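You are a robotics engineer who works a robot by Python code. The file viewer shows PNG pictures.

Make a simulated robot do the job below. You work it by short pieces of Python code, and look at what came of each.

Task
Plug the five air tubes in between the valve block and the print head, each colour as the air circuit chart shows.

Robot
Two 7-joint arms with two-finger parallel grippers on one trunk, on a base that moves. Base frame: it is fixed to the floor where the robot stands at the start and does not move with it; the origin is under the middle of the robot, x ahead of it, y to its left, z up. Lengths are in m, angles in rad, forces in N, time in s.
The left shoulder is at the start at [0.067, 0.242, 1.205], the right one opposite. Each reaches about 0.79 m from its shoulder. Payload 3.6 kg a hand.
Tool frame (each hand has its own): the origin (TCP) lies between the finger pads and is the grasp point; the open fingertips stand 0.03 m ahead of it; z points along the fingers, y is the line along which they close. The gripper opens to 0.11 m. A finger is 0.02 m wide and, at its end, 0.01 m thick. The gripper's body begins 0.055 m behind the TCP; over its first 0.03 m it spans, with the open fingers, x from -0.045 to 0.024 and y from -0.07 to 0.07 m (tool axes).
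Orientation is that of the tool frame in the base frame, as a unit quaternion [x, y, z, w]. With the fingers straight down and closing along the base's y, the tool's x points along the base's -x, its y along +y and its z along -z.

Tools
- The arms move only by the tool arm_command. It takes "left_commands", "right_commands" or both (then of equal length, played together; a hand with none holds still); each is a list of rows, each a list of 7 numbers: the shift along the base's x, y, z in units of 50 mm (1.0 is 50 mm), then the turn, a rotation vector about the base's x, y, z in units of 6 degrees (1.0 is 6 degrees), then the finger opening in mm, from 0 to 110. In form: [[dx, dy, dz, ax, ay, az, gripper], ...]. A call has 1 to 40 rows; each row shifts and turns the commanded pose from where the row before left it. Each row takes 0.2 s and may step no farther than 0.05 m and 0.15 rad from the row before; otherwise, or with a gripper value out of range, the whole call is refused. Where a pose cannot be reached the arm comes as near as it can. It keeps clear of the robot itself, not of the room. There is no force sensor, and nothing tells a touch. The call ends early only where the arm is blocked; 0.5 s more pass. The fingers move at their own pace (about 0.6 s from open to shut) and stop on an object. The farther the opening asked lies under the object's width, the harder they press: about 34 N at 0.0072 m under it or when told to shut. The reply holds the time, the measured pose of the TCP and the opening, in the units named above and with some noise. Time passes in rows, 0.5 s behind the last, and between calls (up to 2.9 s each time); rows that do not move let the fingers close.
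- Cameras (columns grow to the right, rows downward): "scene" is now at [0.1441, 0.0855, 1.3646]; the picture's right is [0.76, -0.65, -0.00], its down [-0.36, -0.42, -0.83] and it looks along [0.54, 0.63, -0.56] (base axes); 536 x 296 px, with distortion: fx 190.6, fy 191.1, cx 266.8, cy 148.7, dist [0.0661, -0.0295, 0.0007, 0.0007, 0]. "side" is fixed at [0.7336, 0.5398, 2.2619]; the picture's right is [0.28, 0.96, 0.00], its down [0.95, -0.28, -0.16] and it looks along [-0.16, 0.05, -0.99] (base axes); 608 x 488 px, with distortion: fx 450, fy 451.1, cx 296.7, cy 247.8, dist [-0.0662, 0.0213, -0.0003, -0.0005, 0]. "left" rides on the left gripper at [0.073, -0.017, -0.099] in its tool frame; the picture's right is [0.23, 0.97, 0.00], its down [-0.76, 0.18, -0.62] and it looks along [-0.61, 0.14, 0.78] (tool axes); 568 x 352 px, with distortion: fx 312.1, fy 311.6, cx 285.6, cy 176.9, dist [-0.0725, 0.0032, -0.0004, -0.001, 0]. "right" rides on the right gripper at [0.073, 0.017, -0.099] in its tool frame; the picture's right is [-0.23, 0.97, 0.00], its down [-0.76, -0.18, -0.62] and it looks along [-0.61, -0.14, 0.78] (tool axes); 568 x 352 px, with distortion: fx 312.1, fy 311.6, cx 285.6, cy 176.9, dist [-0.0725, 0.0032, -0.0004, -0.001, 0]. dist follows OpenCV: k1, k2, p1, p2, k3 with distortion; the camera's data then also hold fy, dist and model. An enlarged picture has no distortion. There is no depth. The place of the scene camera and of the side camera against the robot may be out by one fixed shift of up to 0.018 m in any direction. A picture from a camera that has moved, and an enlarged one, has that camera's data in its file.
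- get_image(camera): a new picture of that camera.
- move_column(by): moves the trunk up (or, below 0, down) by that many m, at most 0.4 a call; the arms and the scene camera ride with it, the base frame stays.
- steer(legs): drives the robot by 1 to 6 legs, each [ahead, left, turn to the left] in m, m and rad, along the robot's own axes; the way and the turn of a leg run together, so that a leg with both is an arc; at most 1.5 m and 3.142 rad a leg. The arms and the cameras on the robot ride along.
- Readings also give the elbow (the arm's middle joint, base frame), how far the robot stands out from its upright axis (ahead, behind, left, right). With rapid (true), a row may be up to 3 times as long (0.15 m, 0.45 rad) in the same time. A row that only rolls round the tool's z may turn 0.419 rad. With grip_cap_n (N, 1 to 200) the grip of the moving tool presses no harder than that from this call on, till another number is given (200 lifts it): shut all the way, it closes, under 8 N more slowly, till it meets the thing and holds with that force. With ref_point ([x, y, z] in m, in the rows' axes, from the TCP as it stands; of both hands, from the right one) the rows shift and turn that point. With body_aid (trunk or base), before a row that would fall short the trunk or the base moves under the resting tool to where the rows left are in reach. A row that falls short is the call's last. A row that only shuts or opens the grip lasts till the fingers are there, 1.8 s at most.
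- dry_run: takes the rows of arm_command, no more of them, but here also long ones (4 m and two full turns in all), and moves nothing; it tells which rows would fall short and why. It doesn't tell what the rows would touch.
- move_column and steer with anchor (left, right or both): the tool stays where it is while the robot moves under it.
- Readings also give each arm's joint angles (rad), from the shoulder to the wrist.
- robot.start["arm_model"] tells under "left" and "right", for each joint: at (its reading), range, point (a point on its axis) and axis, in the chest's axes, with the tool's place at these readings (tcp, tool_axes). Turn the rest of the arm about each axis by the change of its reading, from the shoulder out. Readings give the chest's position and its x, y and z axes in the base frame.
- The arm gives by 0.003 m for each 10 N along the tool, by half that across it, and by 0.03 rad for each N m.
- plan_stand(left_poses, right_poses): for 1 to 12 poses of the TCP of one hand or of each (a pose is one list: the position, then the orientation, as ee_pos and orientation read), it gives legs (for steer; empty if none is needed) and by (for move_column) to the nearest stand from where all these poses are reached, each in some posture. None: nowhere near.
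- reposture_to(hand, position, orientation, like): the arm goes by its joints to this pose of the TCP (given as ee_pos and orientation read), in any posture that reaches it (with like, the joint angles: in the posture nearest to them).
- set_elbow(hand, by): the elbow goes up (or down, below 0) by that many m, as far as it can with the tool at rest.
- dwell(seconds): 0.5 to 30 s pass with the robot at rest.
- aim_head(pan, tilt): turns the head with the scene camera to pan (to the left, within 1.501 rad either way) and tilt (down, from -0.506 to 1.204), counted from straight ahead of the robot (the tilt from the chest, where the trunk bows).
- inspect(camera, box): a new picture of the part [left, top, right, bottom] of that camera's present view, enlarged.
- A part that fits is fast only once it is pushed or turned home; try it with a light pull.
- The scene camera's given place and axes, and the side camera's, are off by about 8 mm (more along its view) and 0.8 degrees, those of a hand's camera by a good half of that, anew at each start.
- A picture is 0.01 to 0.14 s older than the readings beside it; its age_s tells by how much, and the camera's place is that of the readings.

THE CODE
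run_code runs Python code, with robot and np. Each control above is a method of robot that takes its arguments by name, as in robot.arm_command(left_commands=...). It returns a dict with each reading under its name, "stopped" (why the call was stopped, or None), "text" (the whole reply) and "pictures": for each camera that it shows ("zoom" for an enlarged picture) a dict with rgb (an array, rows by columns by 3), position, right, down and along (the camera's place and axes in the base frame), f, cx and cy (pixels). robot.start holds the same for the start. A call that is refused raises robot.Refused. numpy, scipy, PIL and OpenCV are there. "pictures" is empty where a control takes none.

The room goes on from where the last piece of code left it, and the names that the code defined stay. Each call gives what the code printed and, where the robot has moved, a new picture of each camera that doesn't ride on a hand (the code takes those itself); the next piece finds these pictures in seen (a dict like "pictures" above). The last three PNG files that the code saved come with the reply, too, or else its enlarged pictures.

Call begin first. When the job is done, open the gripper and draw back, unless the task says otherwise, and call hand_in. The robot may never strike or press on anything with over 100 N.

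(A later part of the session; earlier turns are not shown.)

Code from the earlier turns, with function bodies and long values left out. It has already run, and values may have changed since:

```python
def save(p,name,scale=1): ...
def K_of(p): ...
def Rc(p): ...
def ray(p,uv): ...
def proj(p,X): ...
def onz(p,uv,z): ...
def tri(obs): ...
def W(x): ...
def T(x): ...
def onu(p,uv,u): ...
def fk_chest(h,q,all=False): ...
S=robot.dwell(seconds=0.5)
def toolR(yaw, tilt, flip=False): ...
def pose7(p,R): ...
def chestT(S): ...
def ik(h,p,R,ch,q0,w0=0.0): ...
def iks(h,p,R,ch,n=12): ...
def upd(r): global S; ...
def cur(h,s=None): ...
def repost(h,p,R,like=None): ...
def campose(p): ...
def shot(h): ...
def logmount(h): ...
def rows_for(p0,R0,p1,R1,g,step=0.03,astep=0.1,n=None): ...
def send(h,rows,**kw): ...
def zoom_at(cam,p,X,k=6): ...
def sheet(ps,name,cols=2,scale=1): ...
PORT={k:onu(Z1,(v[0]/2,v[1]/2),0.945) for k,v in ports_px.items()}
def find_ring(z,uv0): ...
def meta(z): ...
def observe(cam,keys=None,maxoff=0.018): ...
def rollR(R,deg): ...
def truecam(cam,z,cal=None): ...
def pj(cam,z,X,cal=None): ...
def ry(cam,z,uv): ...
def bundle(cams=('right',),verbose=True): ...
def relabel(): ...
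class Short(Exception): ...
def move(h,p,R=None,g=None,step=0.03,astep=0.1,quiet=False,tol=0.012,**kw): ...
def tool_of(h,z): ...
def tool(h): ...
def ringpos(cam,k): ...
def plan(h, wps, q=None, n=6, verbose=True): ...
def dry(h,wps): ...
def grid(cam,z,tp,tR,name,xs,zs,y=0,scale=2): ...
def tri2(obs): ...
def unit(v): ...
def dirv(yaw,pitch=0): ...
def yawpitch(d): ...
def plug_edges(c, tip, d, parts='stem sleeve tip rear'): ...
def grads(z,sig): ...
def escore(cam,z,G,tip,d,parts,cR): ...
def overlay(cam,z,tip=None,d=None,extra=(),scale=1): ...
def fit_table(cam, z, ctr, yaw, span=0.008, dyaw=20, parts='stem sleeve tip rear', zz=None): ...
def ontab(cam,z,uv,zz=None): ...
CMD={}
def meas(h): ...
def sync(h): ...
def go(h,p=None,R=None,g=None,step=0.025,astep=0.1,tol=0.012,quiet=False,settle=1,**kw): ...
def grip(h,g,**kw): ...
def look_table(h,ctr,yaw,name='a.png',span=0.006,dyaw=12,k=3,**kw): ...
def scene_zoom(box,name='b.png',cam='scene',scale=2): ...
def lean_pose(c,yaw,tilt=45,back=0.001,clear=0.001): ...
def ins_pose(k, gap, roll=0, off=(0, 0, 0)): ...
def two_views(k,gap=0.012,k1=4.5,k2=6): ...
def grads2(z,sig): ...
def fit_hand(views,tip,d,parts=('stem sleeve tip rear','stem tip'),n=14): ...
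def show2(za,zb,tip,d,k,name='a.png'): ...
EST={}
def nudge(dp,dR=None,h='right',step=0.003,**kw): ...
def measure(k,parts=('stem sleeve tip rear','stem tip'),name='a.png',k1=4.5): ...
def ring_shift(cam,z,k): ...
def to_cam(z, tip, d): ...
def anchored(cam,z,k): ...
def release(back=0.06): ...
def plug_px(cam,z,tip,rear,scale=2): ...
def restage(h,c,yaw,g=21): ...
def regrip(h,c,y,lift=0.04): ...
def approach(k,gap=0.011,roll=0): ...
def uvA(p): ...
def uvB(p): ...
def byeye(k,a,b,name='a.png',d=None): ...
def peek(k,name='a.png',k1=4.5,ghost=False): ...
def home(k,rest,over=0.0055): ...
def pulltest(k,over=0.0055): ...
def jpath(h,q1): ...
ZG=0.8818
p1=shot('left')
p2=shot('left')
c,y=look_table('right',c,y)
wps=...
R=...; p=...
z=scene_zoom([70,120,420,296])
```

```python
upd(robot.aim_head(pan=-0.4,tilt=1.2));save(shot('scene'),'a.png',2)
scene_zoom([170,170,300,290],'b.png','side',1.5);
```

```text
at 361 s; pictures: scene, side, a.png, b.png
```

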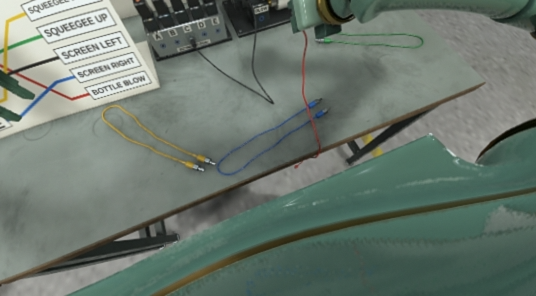

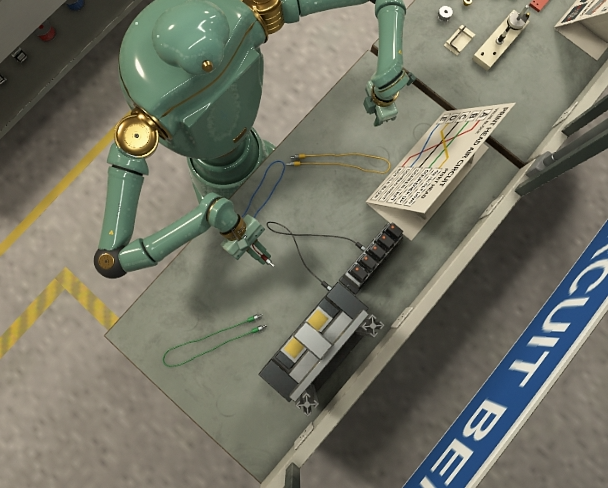

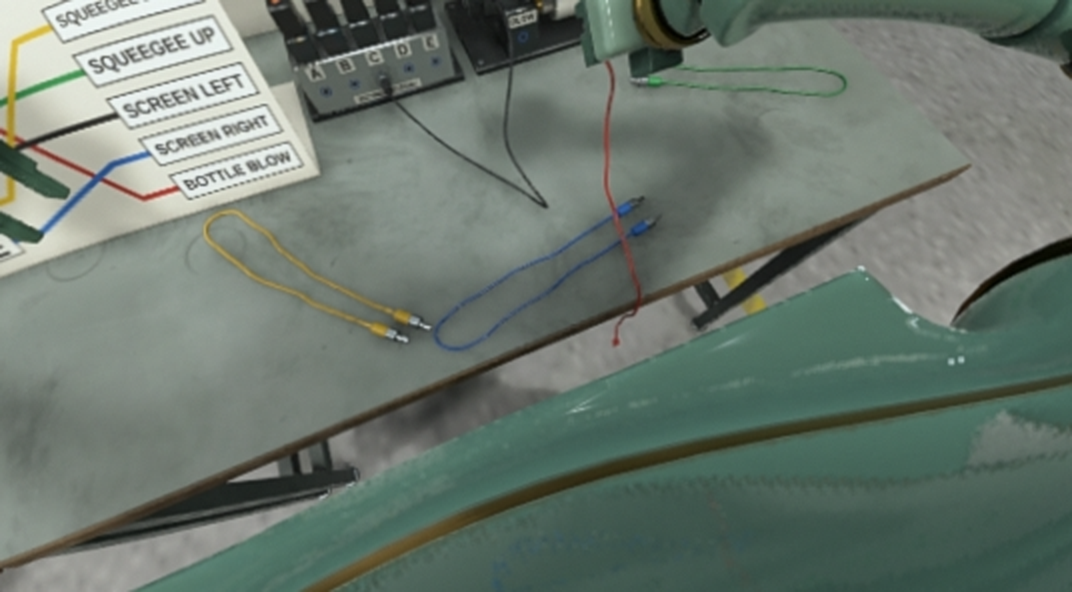

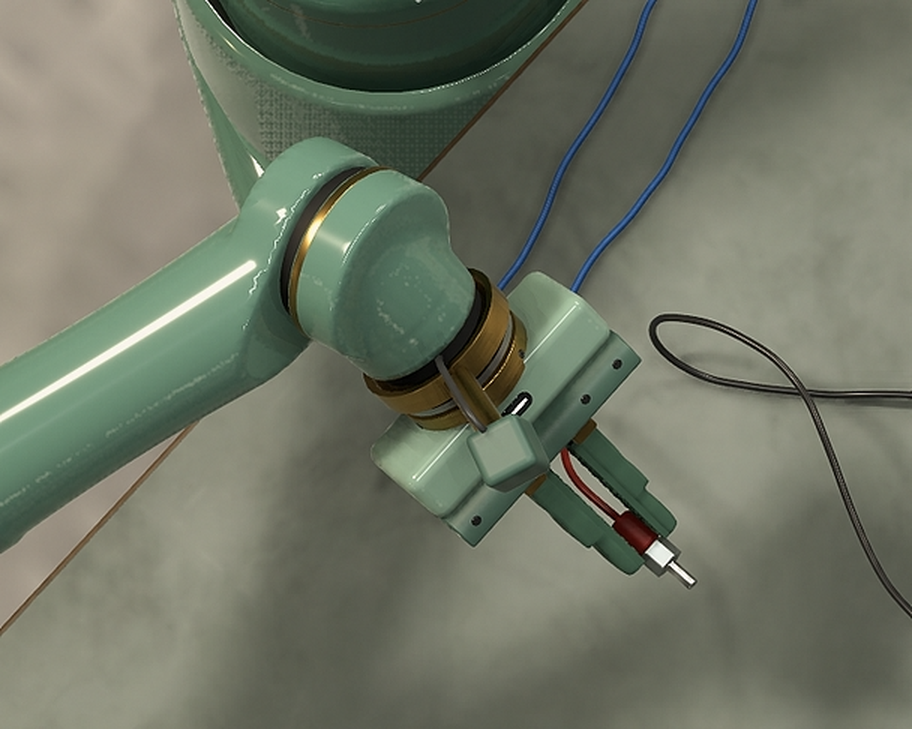

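```python
upd(robot.aim_head(pan=-0.4,tilt=0.9))
wps=[([0.70,0.06,1.15],toolR(10,45)),([0.66,0.04,1.32],toolR(15,50)),([0.62,0.04,1.43],toolR(15,55)),([0.66,-0.12,1.43],toolR(15,60))]
plan('right',wps);dry('right',wps)
```

```text
[0.7  0.06 1.15] q [ 1.41  1.45 -0.94  2.32  1.7  -1.47 -1.99] margin 0.09 err 0.0 elb [ 0.37 -0.16  1.2 ] wr [0.57 0.04 1.28]
[0.66 0.04 1.32] q [ 1.78  1.34 -0.71  2.09  2.29 -1.97 -1.98] margin 0.21 err 0.0 elb [ 0.39 -0.15  1.23] wr [0.52 0.   1.44]
[0.62 0.04 1.43] q [ 2.28  1.2  -0.89  1.88  2.53 -2.25 -1.81] margin 0.33 err 0.0 elb [ 0.41 -0.13  1.29] wr [ 0.47 -0.    1.54]
[ 0.66 -0.12  1.43] q [ 1.99  1.29 -0.61  1.45  2.36 -2.2  -2.41] margin 0.36 err 0.0 elb [ 0.4  -0.15  1.25] wr [ 0.5  -0.16  1.53]
every row is in reach
at 367 s; pictures: scene, side
```

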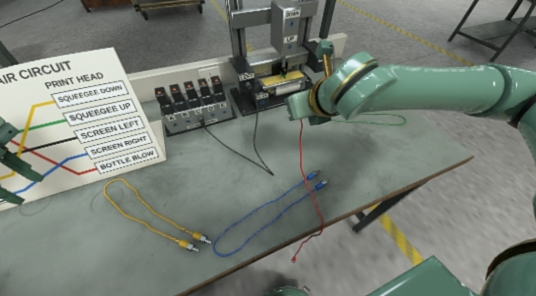

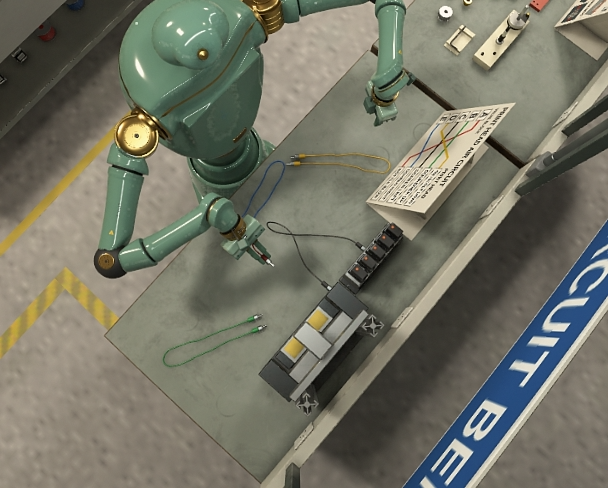

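```python
go('right',[0.71,0.08,1.15],toolR(10,42),step=0.012)
go('right',[0.65,0.04,1.32],toolR(15,48),step=0.012)
go('right',[0.59,0.02,1.42],toolR(15,52),step=0.01)
p=shot('scene');save(zoom_at('scene',p,[0.5,0.05,0.85],k=2.5),'a.png',2)
```

```text
right [0.712  0.0807 1.1501] err [2.  0.7 0.1] deg [ 0.1 -0.2  0. ] q [ 1.52  1.34 -1.02  2.29  1.75 -1.59 -1.9 ] w 0.0121 elb [ 0.41 -0.15  1.2 ]
right [0.6516 0.0416 1.3206] err [1.6 1.6 0.6] deg [-0.1  0.1 -0.2] q [ 1.89  1.35 -0.8   2.1   2.35 -2.01 -1.95] w 0.0121 elb [ 0.39 -0.15  1.24]
right [0.5931 0.0208 1.4189] err [ 3.1  0.8 -1.1] deg [0.3 0.4 0. ] q [ 2.26  1.26 -0.83  1.89  2.71 -2.4  -1.72] w 0.012 elb [ 0.4  -0.14  1.28]
at 381 s; pictures: scene, side, a.png
```

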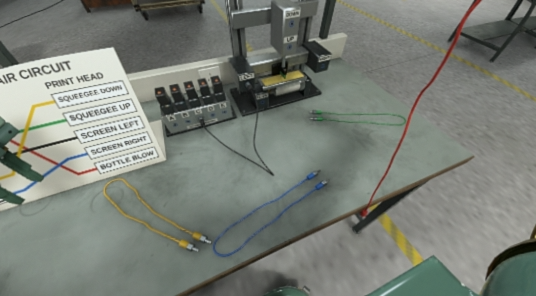

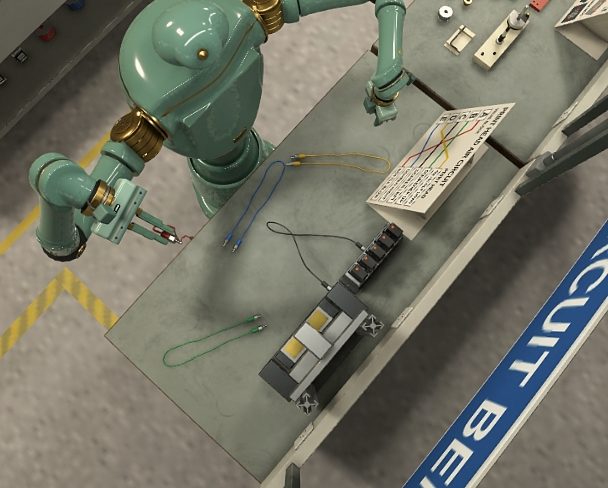

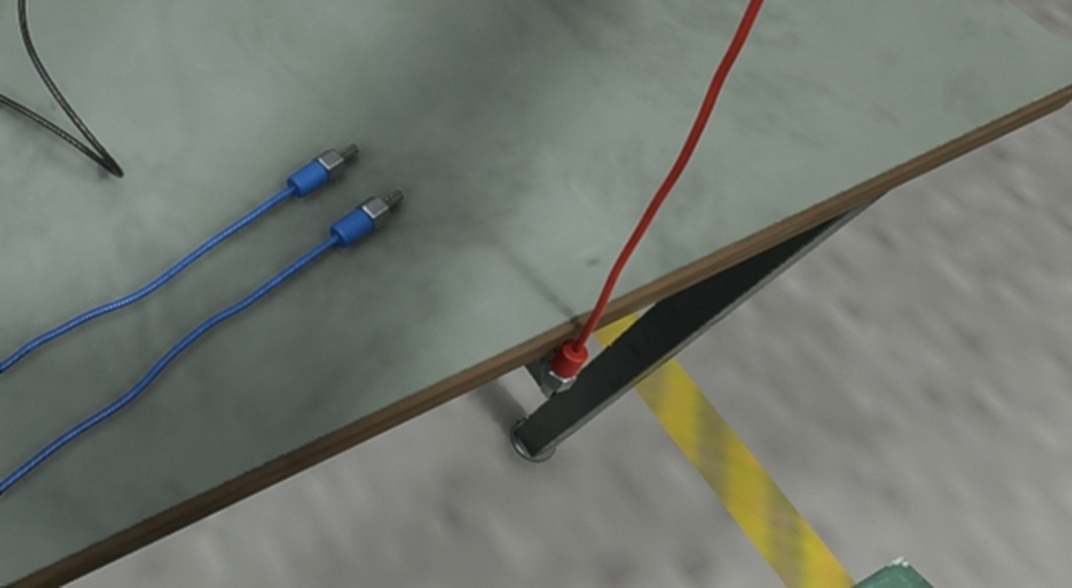

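```python
zs=[]
for i in range(2):
    upd(robot.move_column(by=0.025));p=shot('scene');zs.append(zoom_at('scene',p,[0.5,0.02,0.85],k=4))
sheet(zs,'a.png');print(cur('right')[0])
```

```text
[0.5934 0.0207 1.4689]
at 384 s; pictures: scene, side, a.png
```

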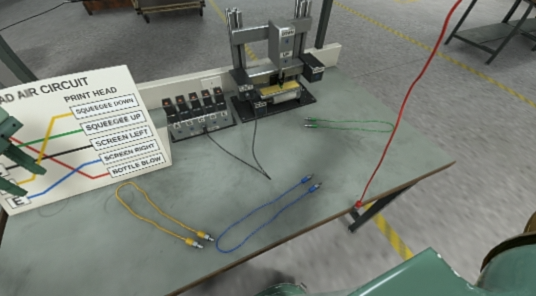

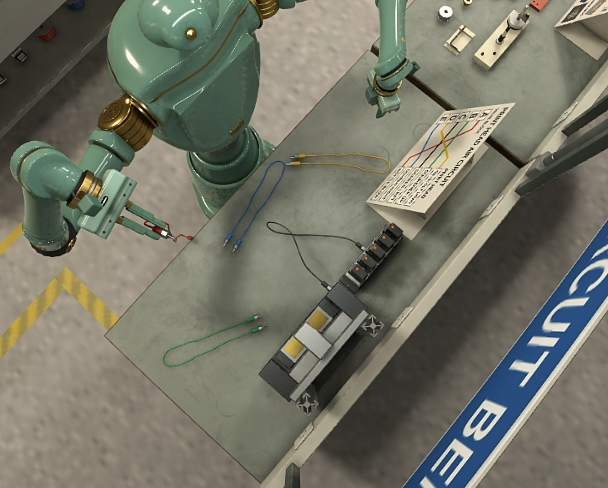

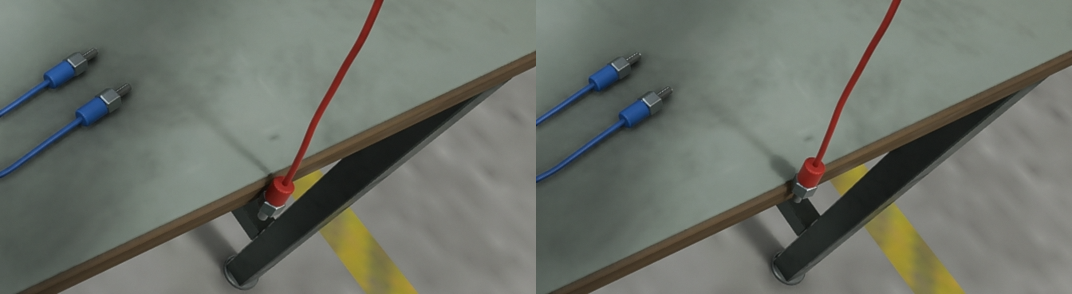

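```python
upd(robot.move_column(by=0.09));sync('right');sync('left');upd(robot.dwell(seconds=3))
go('right',[0.70,-0.08,1.56],toolR(15,55),step=0.006);upd(robot.dwell(seconds=5))
zs=[];
for i in range(4):
    p=shot('scene');zs.append(zoom_at('scene',p,[0.66,-0.06,0.88],k=3));upd(robot.dwell(seconds=0.5))
sheet(zs,'a.png');scene_zoom([120,240,280,380],'b.png','side',1.5);
```

```text
right [ 0.7012 -0.0825  1.5592] err [ 1.2 -2.5 -0.8] deg [0.3 0.2 0. ] q [ 1.84  1.07 -0.58  1.36  2.21 -2.25 -2.35] w 0.012 elb [ 0.43 -0.11  1.4 ]
at 408 s; pictures: scene, side, a.png, b.png
```

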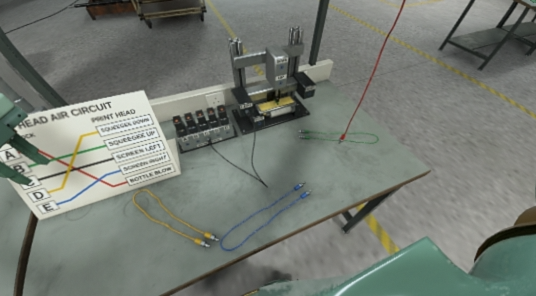

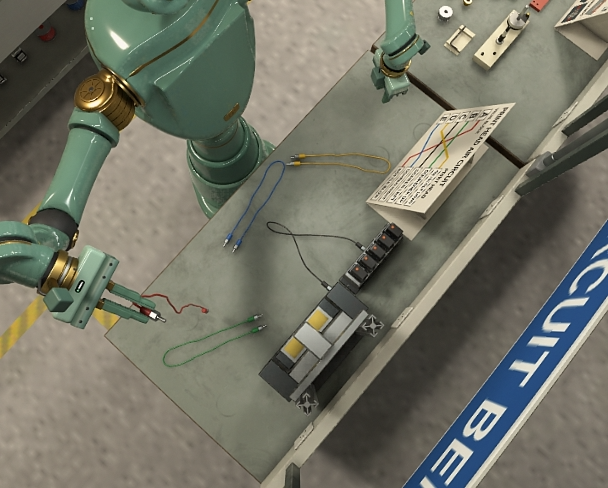

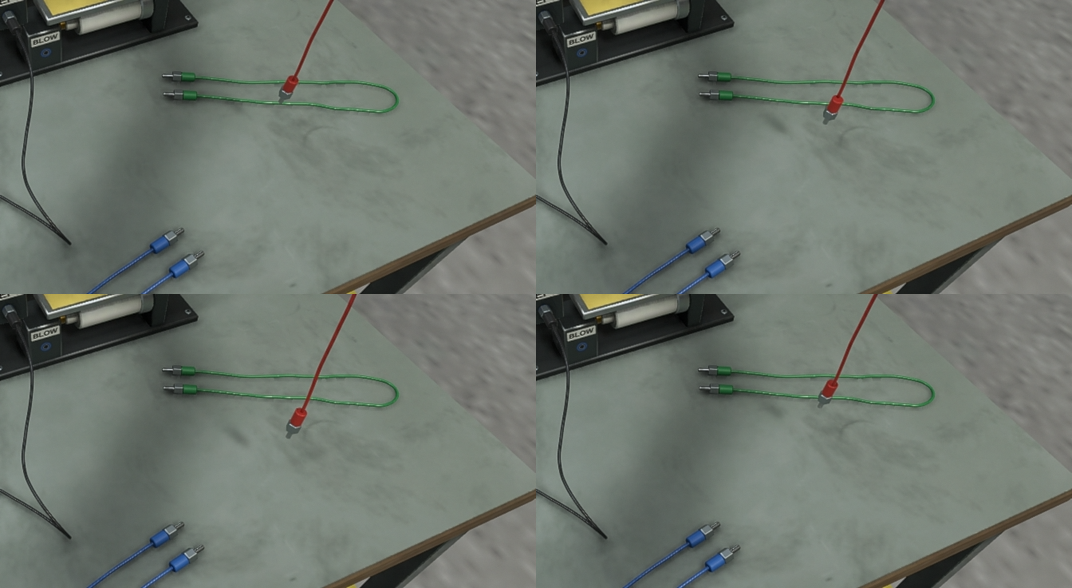

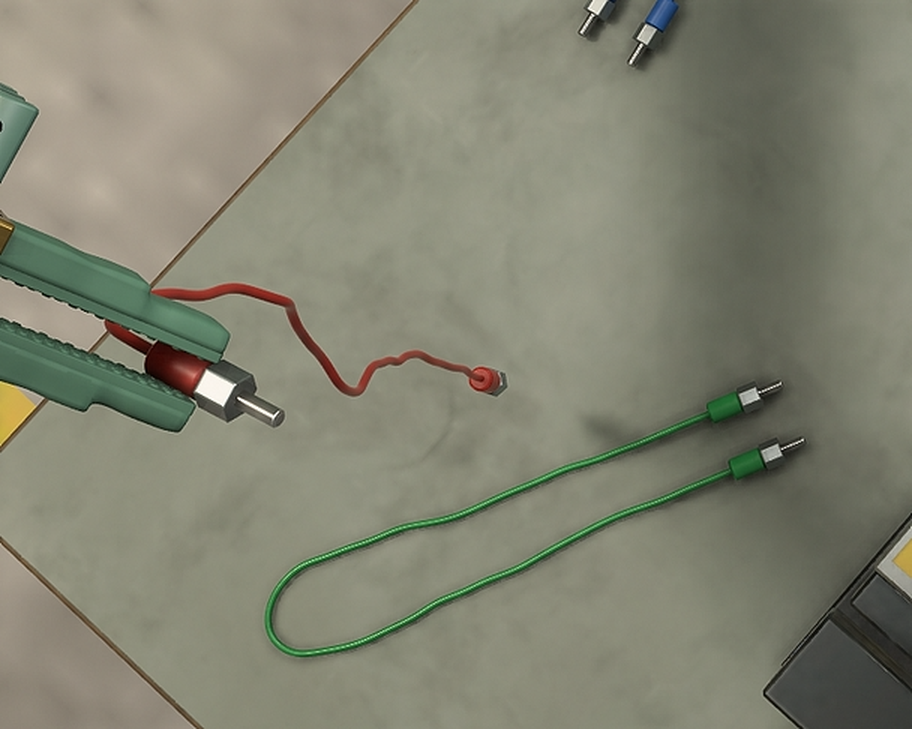

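```python
wl2=[([0.70,0.70,1.22],toolR(135,0)),([0.72,0.72,1.22],toolR(-35,50,True))]
plan('left',wl2)
for p,R in wl2:go('left',p,R,g=20)
upd(robot.dwell(seconds=12))
go('right',[0.70,-0.08,1.505],step=0.005);upd(robot.dwell(seconds=1))
zs=[zoom_at('scene',shot('scene'),[0.66,-0.04,0.88],k=3)]
for p,R in [([0.74,0.05,1.48],toolR(15,55)),([0.78,0.20,1.42],toolR(15,55))]:
    go('right',p,R,step=0.01);zs.append(zoom_at('scene',shot('scene'),[0.66,-0.04,0.88],k=3))
sheet(zs,'a.png')
```

```text
[0.7  0.7  1.22] q [ 1.81  1.   -1.63  1.75  2.38 -2.04  0.66] margin 0.48 err 0.0 elb [0.47 0.88 1.38] wr [0.7  0.7  1.41]
[0.72 0.72 1.22] q [ 1.15  1.45 -1.08  2.05  1.79 -0.87  0.2 ] margin 0.47 err 0.0 elb [0.35 0.94 1.33] wr [0.6  0.8  1.34]
left [0.7    0.6991 1.2198] err [-0.  -0.9 -0.2] deg [-0.2 -0.1 -0.1] q [ 1.88  0.99 -1.72  1.76  2.38 -1.98  0.63] w 0.0203 elb [0.47 0.88 1.39]
left [0.7206 0.7189 1.2214] err [ 0.6 -1.1  1.4] deg [ 0.1 -0.1  0.3] q [ 1.54  1.46 -1.49  2.05  1.79 -0.82  0.2 ] w 0.0203 elb [0.35 0.94 1.34]
right [ 0.7002 -0.0824  1.506 ] err [ 0.2 -2.4  1. ] deg [ 0.3  0.2 -0.1] q [ 1.58  1.2  -0.48  1.55  2.17 -2.05 -2.43] w 0.012 elb [ 0.4  -0.14  1.36]
right [0.742  0.0474 1.478 ] err [ 2.  -2.6 -2. ] deg [ 0.3  0.2 -0.1] q [ 1.56  1.01 -0.61  1.79  1.96 -1.95 -2.13] w 0.012 elb [ 0.46 -0.11  1.36]
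right [0.7806 0.1982 1.4182] err [ 0.6 -1.8 -1.8] deg [ 0.3  0.1 -0. ] q [ 1.53  0.71 -0.82  1.9   1.64 -1.9  -1.83] w 0.012 elb [ 0.53 -0.04  1.34]
at 442 s; pictures: scene, side, a.png
```

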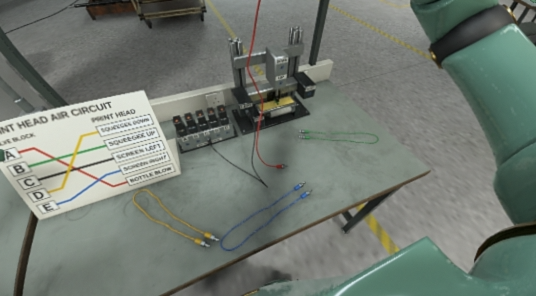

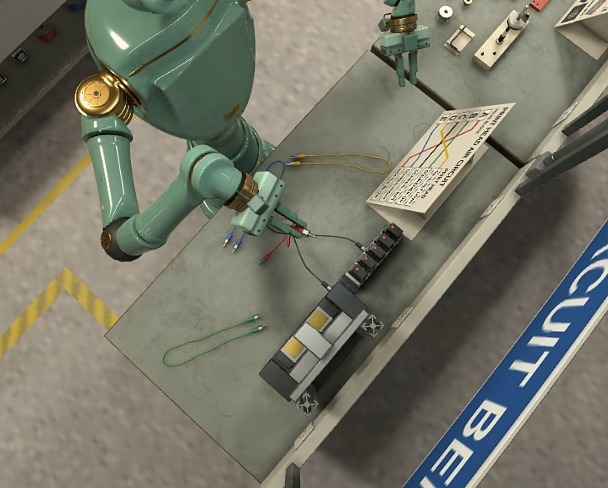

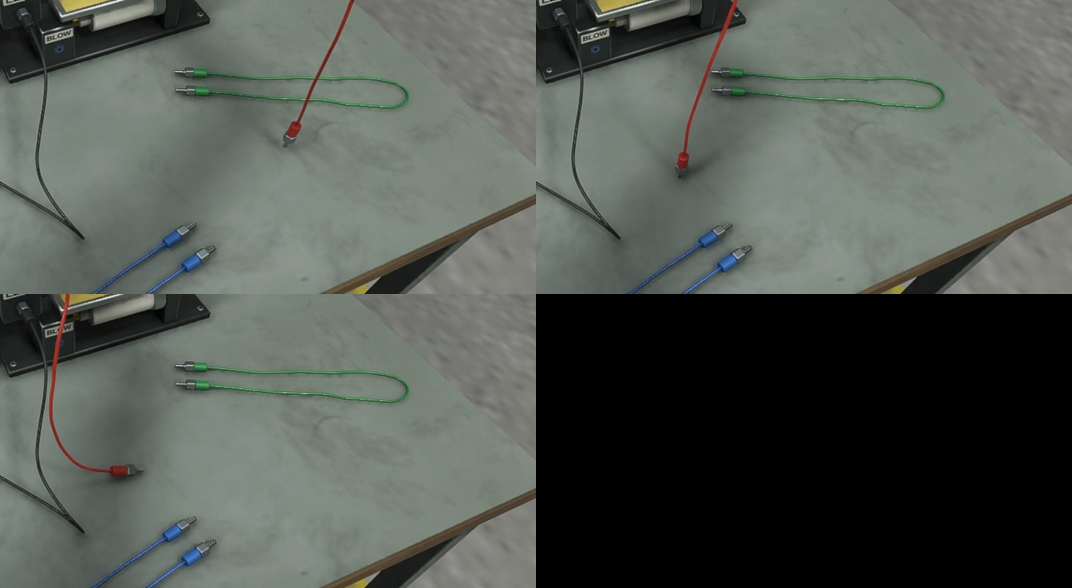

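```python
zs=[]
go('right',[0.81,0.27,1.28],toolR(10,50),step=0.01);zs.append(zoom_at('scene',shot('scene'),[0.70,0.15,0.88],k=2))
go('right',[0.82,0.35,1.20],toolR(5,48),step=0.01);zs.append(zoom_at('scene',shot('scene'),[0.70,0.15,0.88],k=2))
r=upd(robot.move_column(by=-0.14));sync('right');sync('left');print(CMD['right'][0],CMD['left'][0],T(S['chest position']))
upd(robot.aim_head(pan=-0.15,tilt=0.8))
zs.append(zoom_at('scene',shot('scene'),[0.70,0.15,0.88],k=2))
sheet(zs,'a.png')
```

```text
right [0.8106 0.2678 1.2797] err [ 0.6 -2.2 -0.3] deg [ 0.4  0.  -0. ] q [ 1.32  0.54 -1.    1.87  1.29 -1.83 -1.68] w 0.012 elb [0.55 0.01 1.27]
right [0.8215 0.349  1.2016] err [ 1.5 -1.   1.6] deg [ 0.3  0.  -0.2] q [ 1.25  0.29 -1.15  1.69  1.06 -1.83 -1.5 ] w 0.012 elb [0.57 0.09 1.24]
[0.822  0.3497 1.0597] [0.7206 0.7194 1.0801] [0.2925 0.3913 1.2044]
at 454 s; pictures: scene, side, a.png
```

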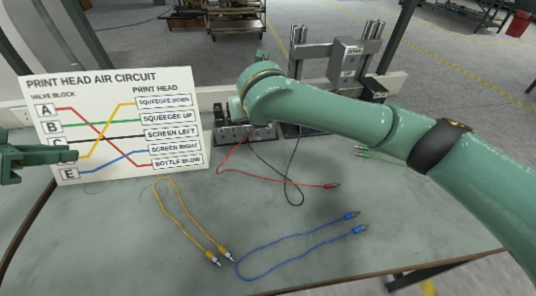

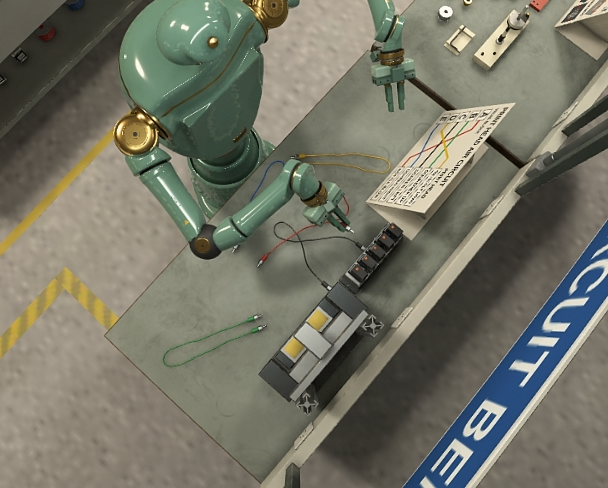

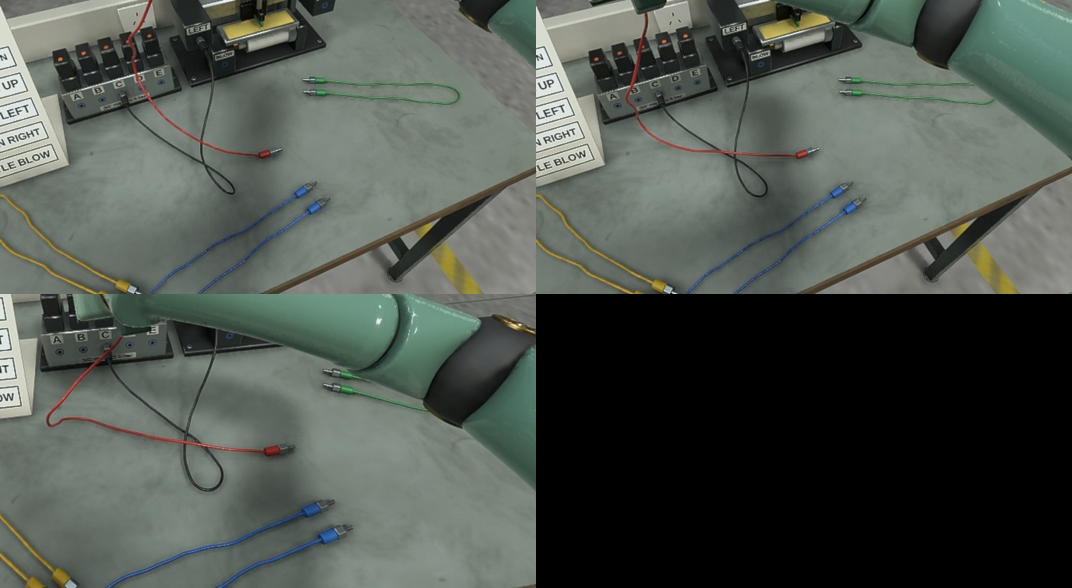

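```python
go('right',[0.80,0.42,1.0],toolR(0,45),step=0.012)
go('right',*ins_pose('B',0.04,8),step=0.012)
wl=[([0.73,0.64,1.02],toolR(-42,62,True)),([0.755,0.565,0.94],toolR(-42,64,True))]
go('left',*wl[0]);go('left',*wl[1],step=0.015)
sync('right');approach('B',0.012,8);sheet([shot('right'),shot('left')['rgb'][::-1,::-1]],'b.png')
```

```text
right [0.8009 0.4198 0.9992] err [ 0.9 -0.2 -0.8] deg [ 0.2 -0.3 -0. ] q [ 1.29  0.11 -1.32  1.65  1.04 -1.99 -1.16] w 0.012 elb [0.6  0.14 1.08]
right [0.8339 0.4058 0.9174] err [0.3 0.2 0.1] deg [-0.2 -0.1 -0.2] q [ 1.2   0.18 -1.4   1.49  0.77 -1.52 -1.27] w 0.012 elb [0.58 0.12 1.06]
left [0.7311 0.6391 1.0197] err [ 1.1 -0.9 -0.3] deg [-0.4 -0.4 -0.2] q [ 0.84  1.37 -0.97  2.18  1.3  -0.43  0.23] w 0.0203 elb [0.38 0.93 1.15]
left [0.7545 0.5661 0.9394] err [-0.5  1.1 -0.6] deg [-0.2 -0.2  0. ] q [ 0.66  1.   -0.92  2.04  0.83 -0.5   0.46] w 0.0203 elb [0.42 0.88 1.05]
right [0.8598 0.4063 0.9199] err [-1.8  0.7  2.6] deg [0.3 0.3 0.1] q [ 1.23  0.15 -1.39  1.38  0.79 -1.42 -1.36] w 0.012 elb [0.59 0.13 1.07]
tip-port mm [-12.19   1.14   2.82] yaw,pitch [ 1.9 -1.5] score 0.487
at 464 s; pictures: scene, side, a.png, b.png
```

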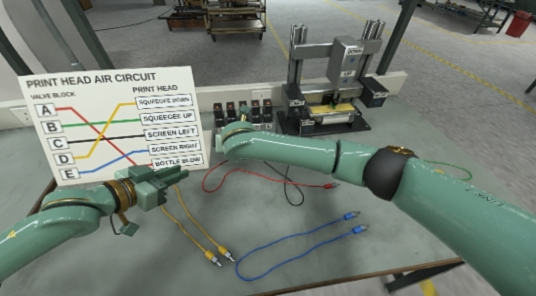

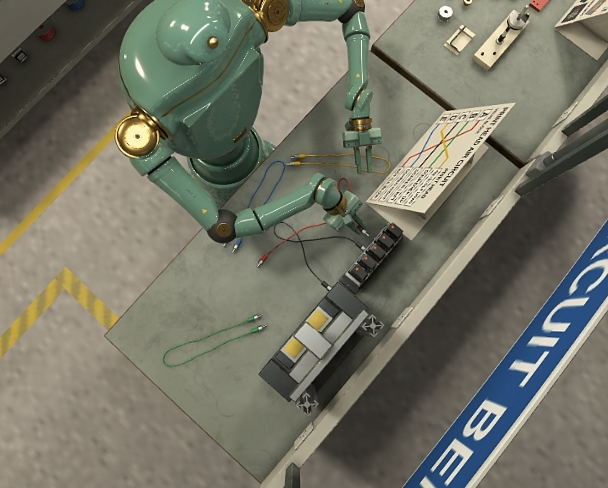

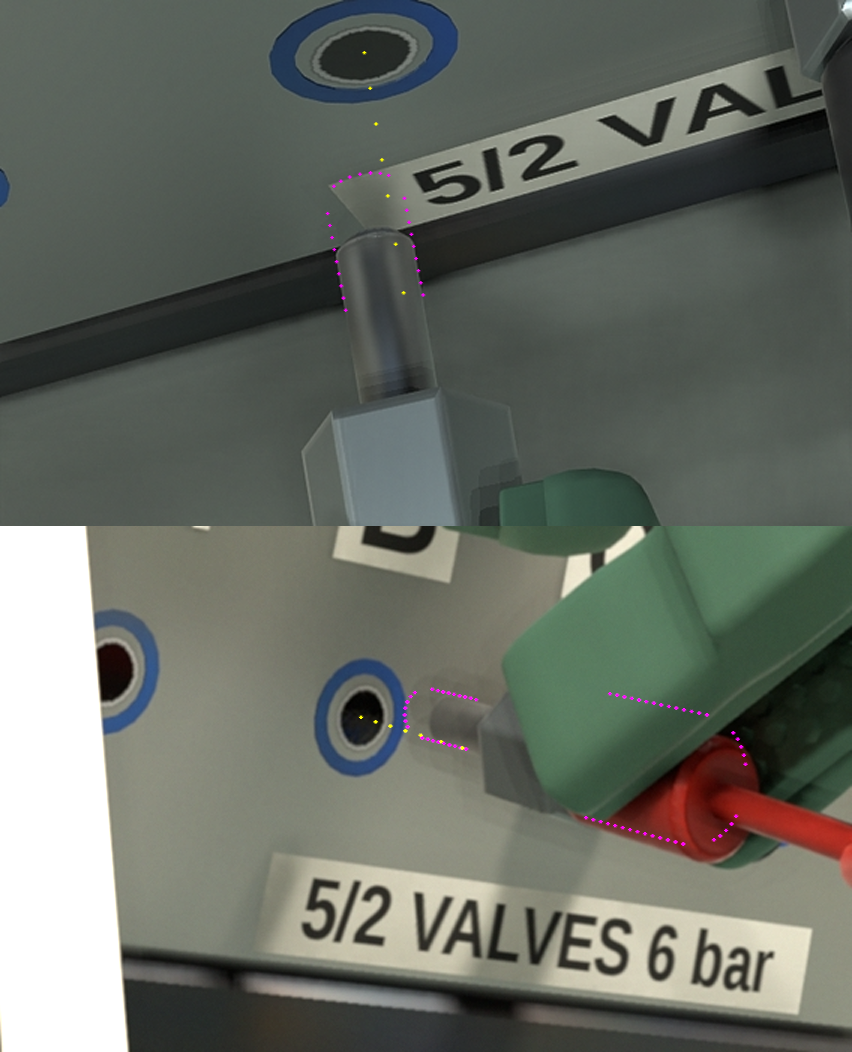

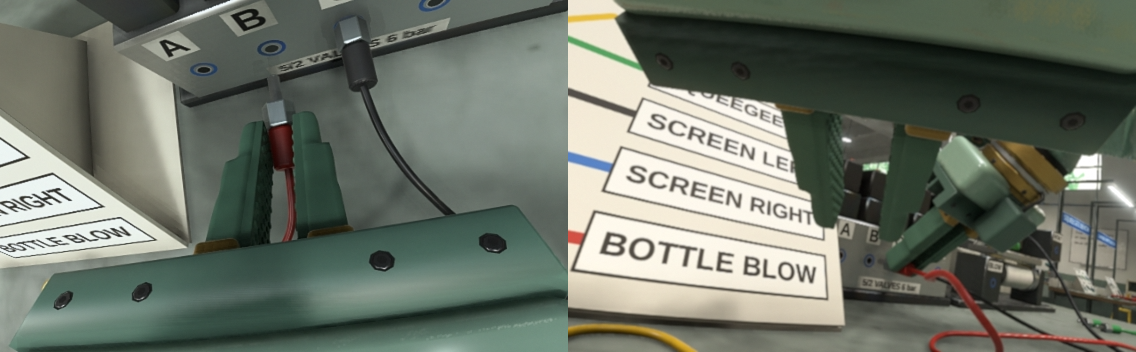

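```python
byeye('B',(376,241),(443,717),'b.png',d=dirv(1,0))
def pitch_from_rear(b):
    o,v=ry('left',EST['zb'],uvB(b));tip=EST['tip']
    ts=np.linspace(0.15,0.5,3500);X=o+ts[:,None]*v;err=np.abs(np.linalg.norm(X-tip,axis=1)-0.048)+0.3*np.abs(X[:,1]-tip[1]);x=X[err.argmin()]
    print('dir',np.round(yawpitch(unit(tip-x)),1))
pitch_from_rear((720,800))
go('left',CMD['left'][0]+[-0.015,-0.012,0])
nudge(PORT['A']-[0.012,0,0]-EST['tip'],step=0.008)
nudge([0.007,0,0],step=0.002);peek('A')
```

```text
tip-port mm [-16.62   0.8    2.88] [0.12 0.12]
dir [-1.5  0.2]
left [0.7411 0.5528 0.9405] err [ 1.1 -0.2  0.5] deg [-0.3 -0.1  0.1] q [ 0.6   0.99 -0.88  2.1   0.76 -0.56  0.53] w 0.0203 elb [0.42 0.88 1.04]
right [0.8645 0.4461 0.9151] err [-1.7  1.4  0.7] deg [0.1 0.3 0.1] q [ 1.24  0.01 -1.4   1.21  0.76 -1.38 -1.37] w 0.012 elb [0.59 0.17 1.07]
right [0.8709 0.4453 0.9137] err [-2.3  0.6 -0.7] deg [0.3 0.3 0.1] q [ 1.25  0.   -1.4   1.18  0.76 -1.35 -1.4 ] w 0.012 elb [0.59 0.18 1.07]
at 467 s; pictures: scene, side, b.png, a.png
```

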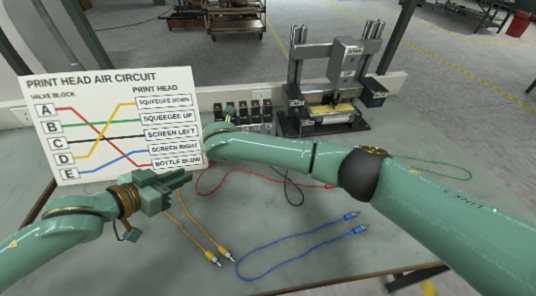

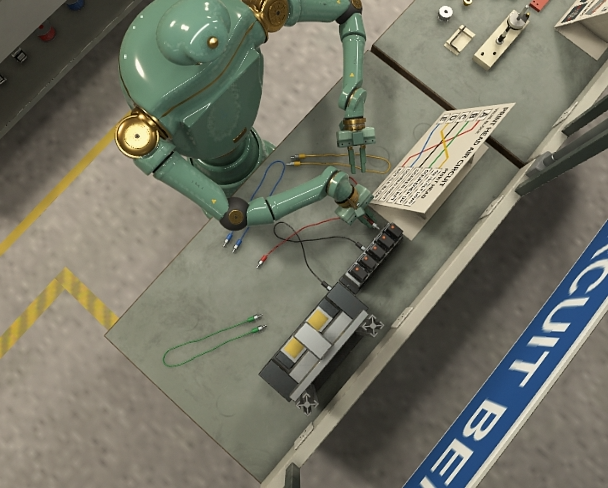

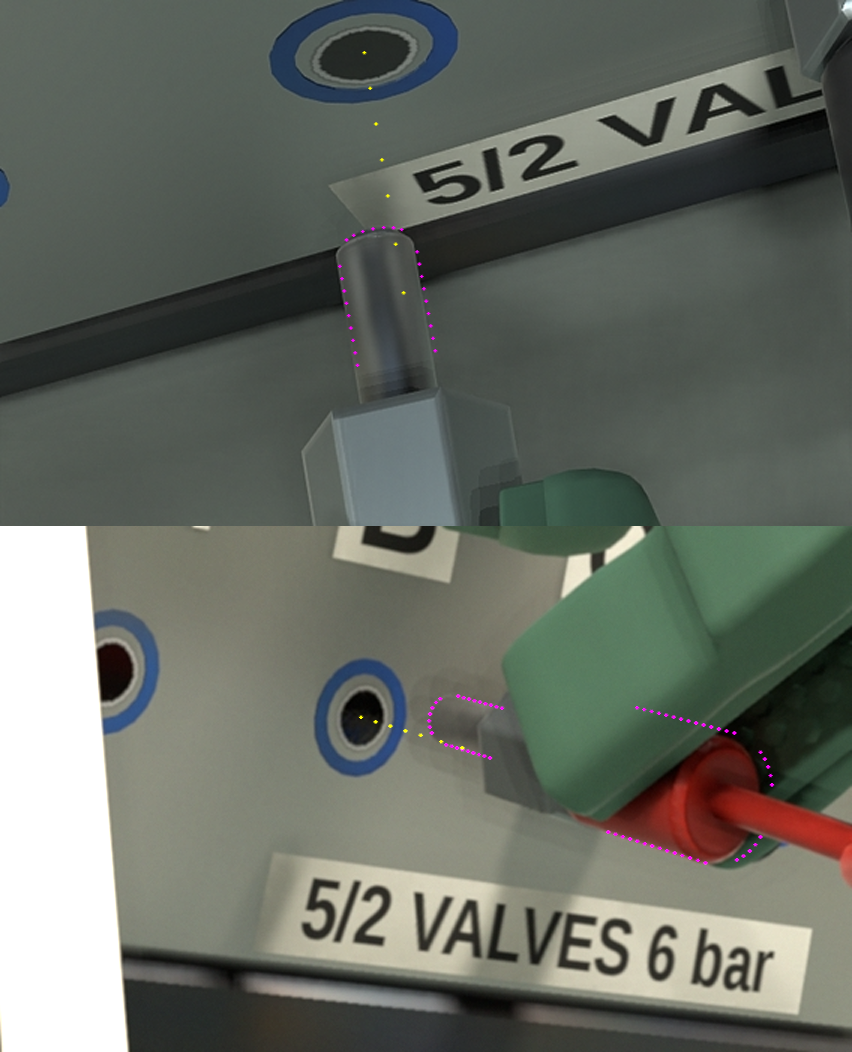

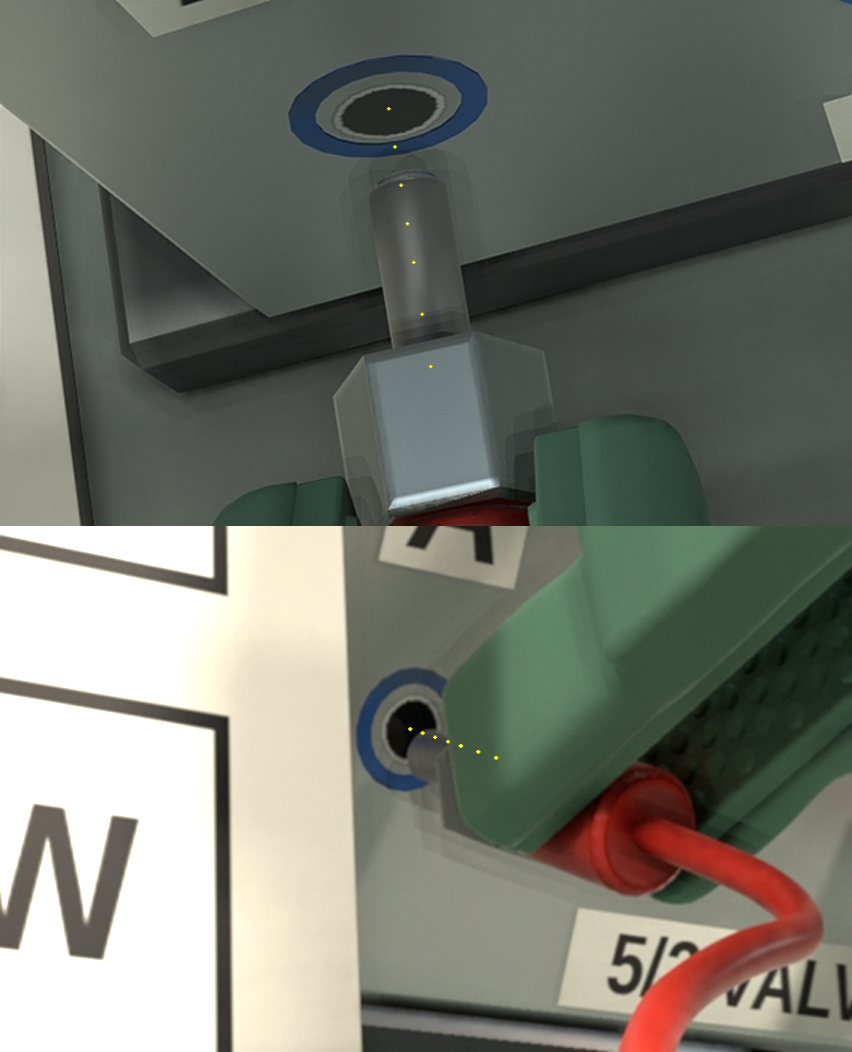

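```python
byeye('A',(407,184),(426,755),'b.png',d=dirv(0,0))
nudge(PORT['A']-[0.002,0,0]-EST['tip'],step=0.002);peek('A')
```

```text
tip-port mm [-5.02  0.09 -2.3 ] [0.07 0.07]
right [0.8744 0.4436 0.915 ] err [-1.8 -1.  -1.7] deg [0.3 0.3 0.2] q [ 1.25 -0.   -1.4   1.16  0.76 -1.34 -1.41] w 0.012 elb [0.59 0.17 1.07]
at 468 s; pictures: scene, side, b.png, a.png
```

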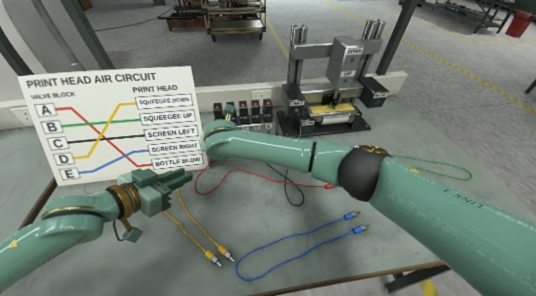

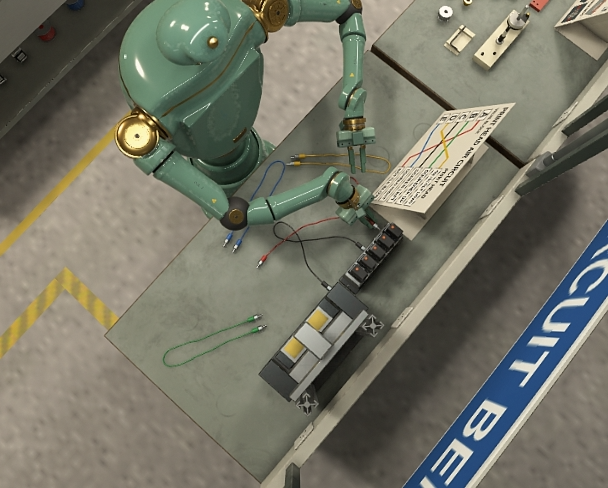

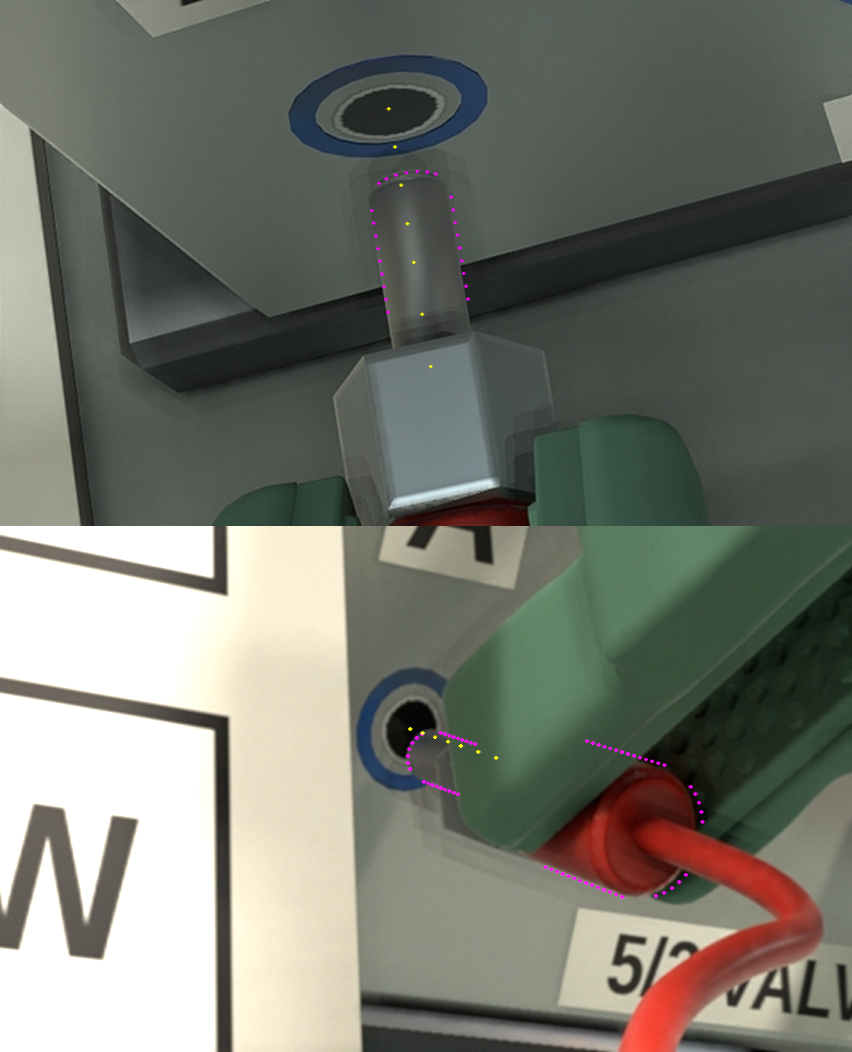

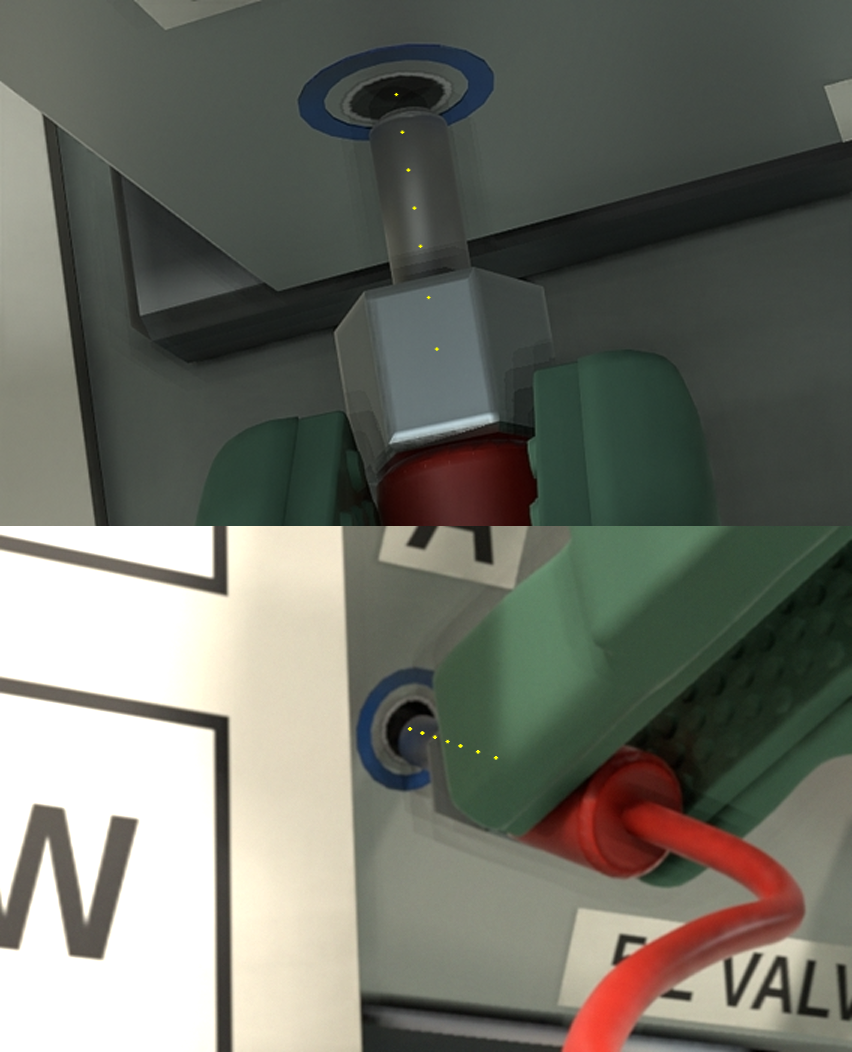

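```python
def quick(k,a,b):
    tip,e=tri2([('right',EST['za'],uvA(a)),('left',EST['zb'],uvB(b))]);EST['tip']=tip;print('tip-port mm',((tip-PORT[k])*1000).round(2),e)
def enter(k,depth=0.0045,gain=1.0):
    e=PORT[k]-EST['tip'];assert np.abs(e[1:]).max()<0.003 and -0.001<e[0]<0.007
    nudge([0,e[1]*gain,e[2]*gain]);nudge([e[0]+depth,0,0],step=0.001);peek(k)
quick('A',(408,121),(417,740));enter('A')
```

```text
tip-port mm [-1.81 -0.3  -1.05] [0.01 0.01]
right [0.8749 0.4437 0.9152] err [-1.3 -1.3 -2.6] deg [0.3 0.3 0.2] q [ 1.25 -0.   -1.4   1.16  0.76 -1.34 -1.41] w 0.012 elb [0.59 0.18 1.07]
right [0.8793 0.4444 0.9174] err [-3.2 -0.6 -0.4] deg [0.2 0.8 0.1] q [ 1.26 -0.01 -1.39  1.13  0.78 -1.33 -1.44] w 0.012 elb [0.6  0.18 1.08]
at 470 s; pictures: scene, side, a.png
```

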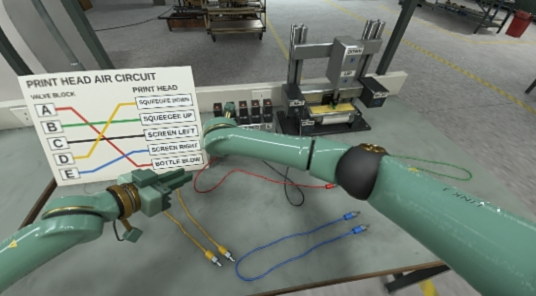

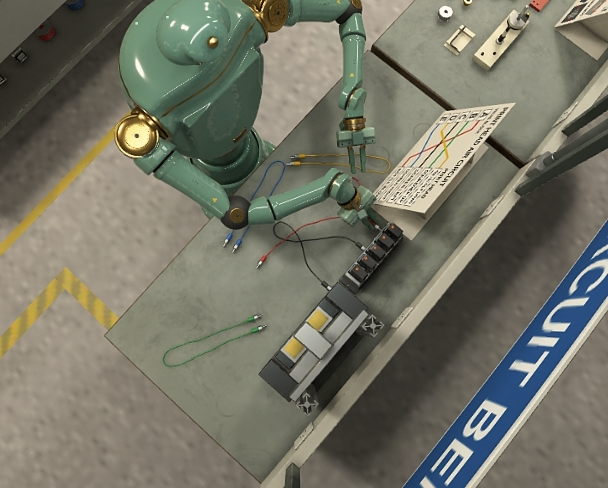

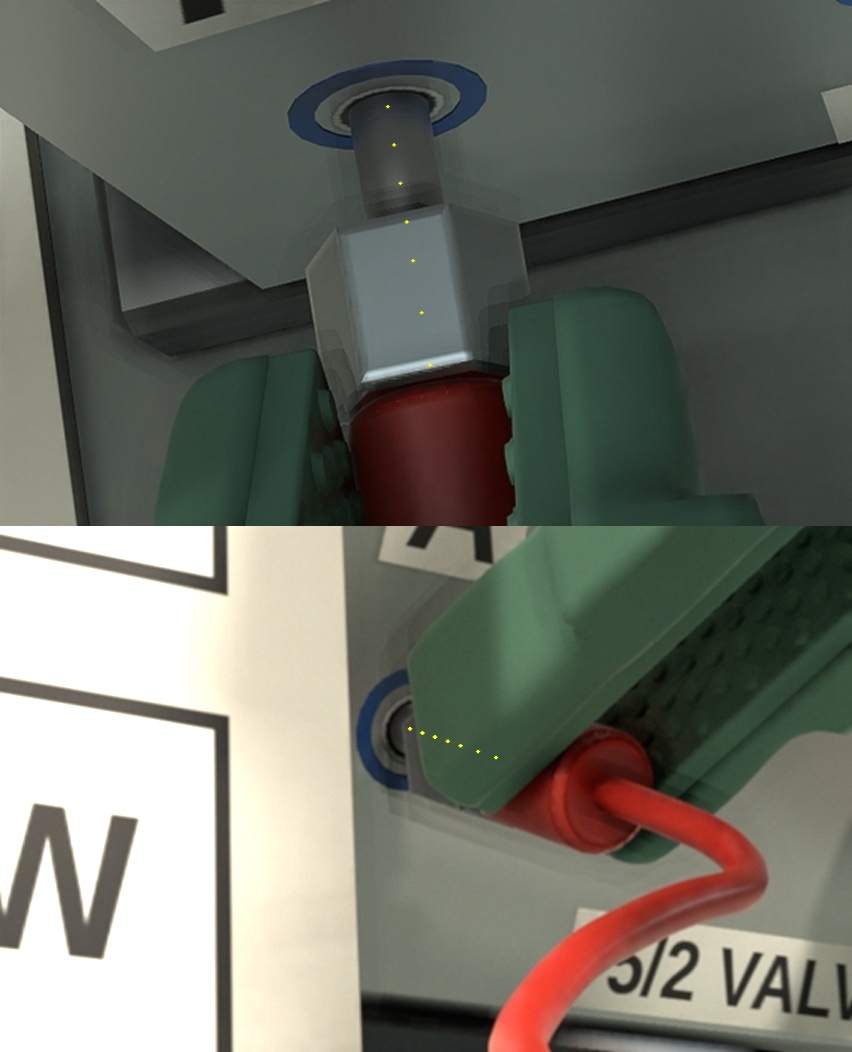

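```python
home('A',0.0095)
```

```text
right [0.8867 0.4451 0.9166] err [-5.3  0.2 -1.2] deg [0.3 0.8 0.2] q [ 1.27 -0.03 -1.39  1.08  0.78 -1.3  -1.46] w 0.012 elb [0.6  0.18 1.08]
right [0.8916 0.4453 0.9167] err [-5.9  0.3 -1.1] deg [ 0.3  0.9 -0. ] q [ 1.28 -0.04 -1.39  1.04  0.78 -1.27 -1.48] w 0.012 elb [0.6  0.19 1.08]
weak ring in right 0.06427382677793503
weak ring in left 0.0
at 473 s; pictures: scene, side, a.png
```

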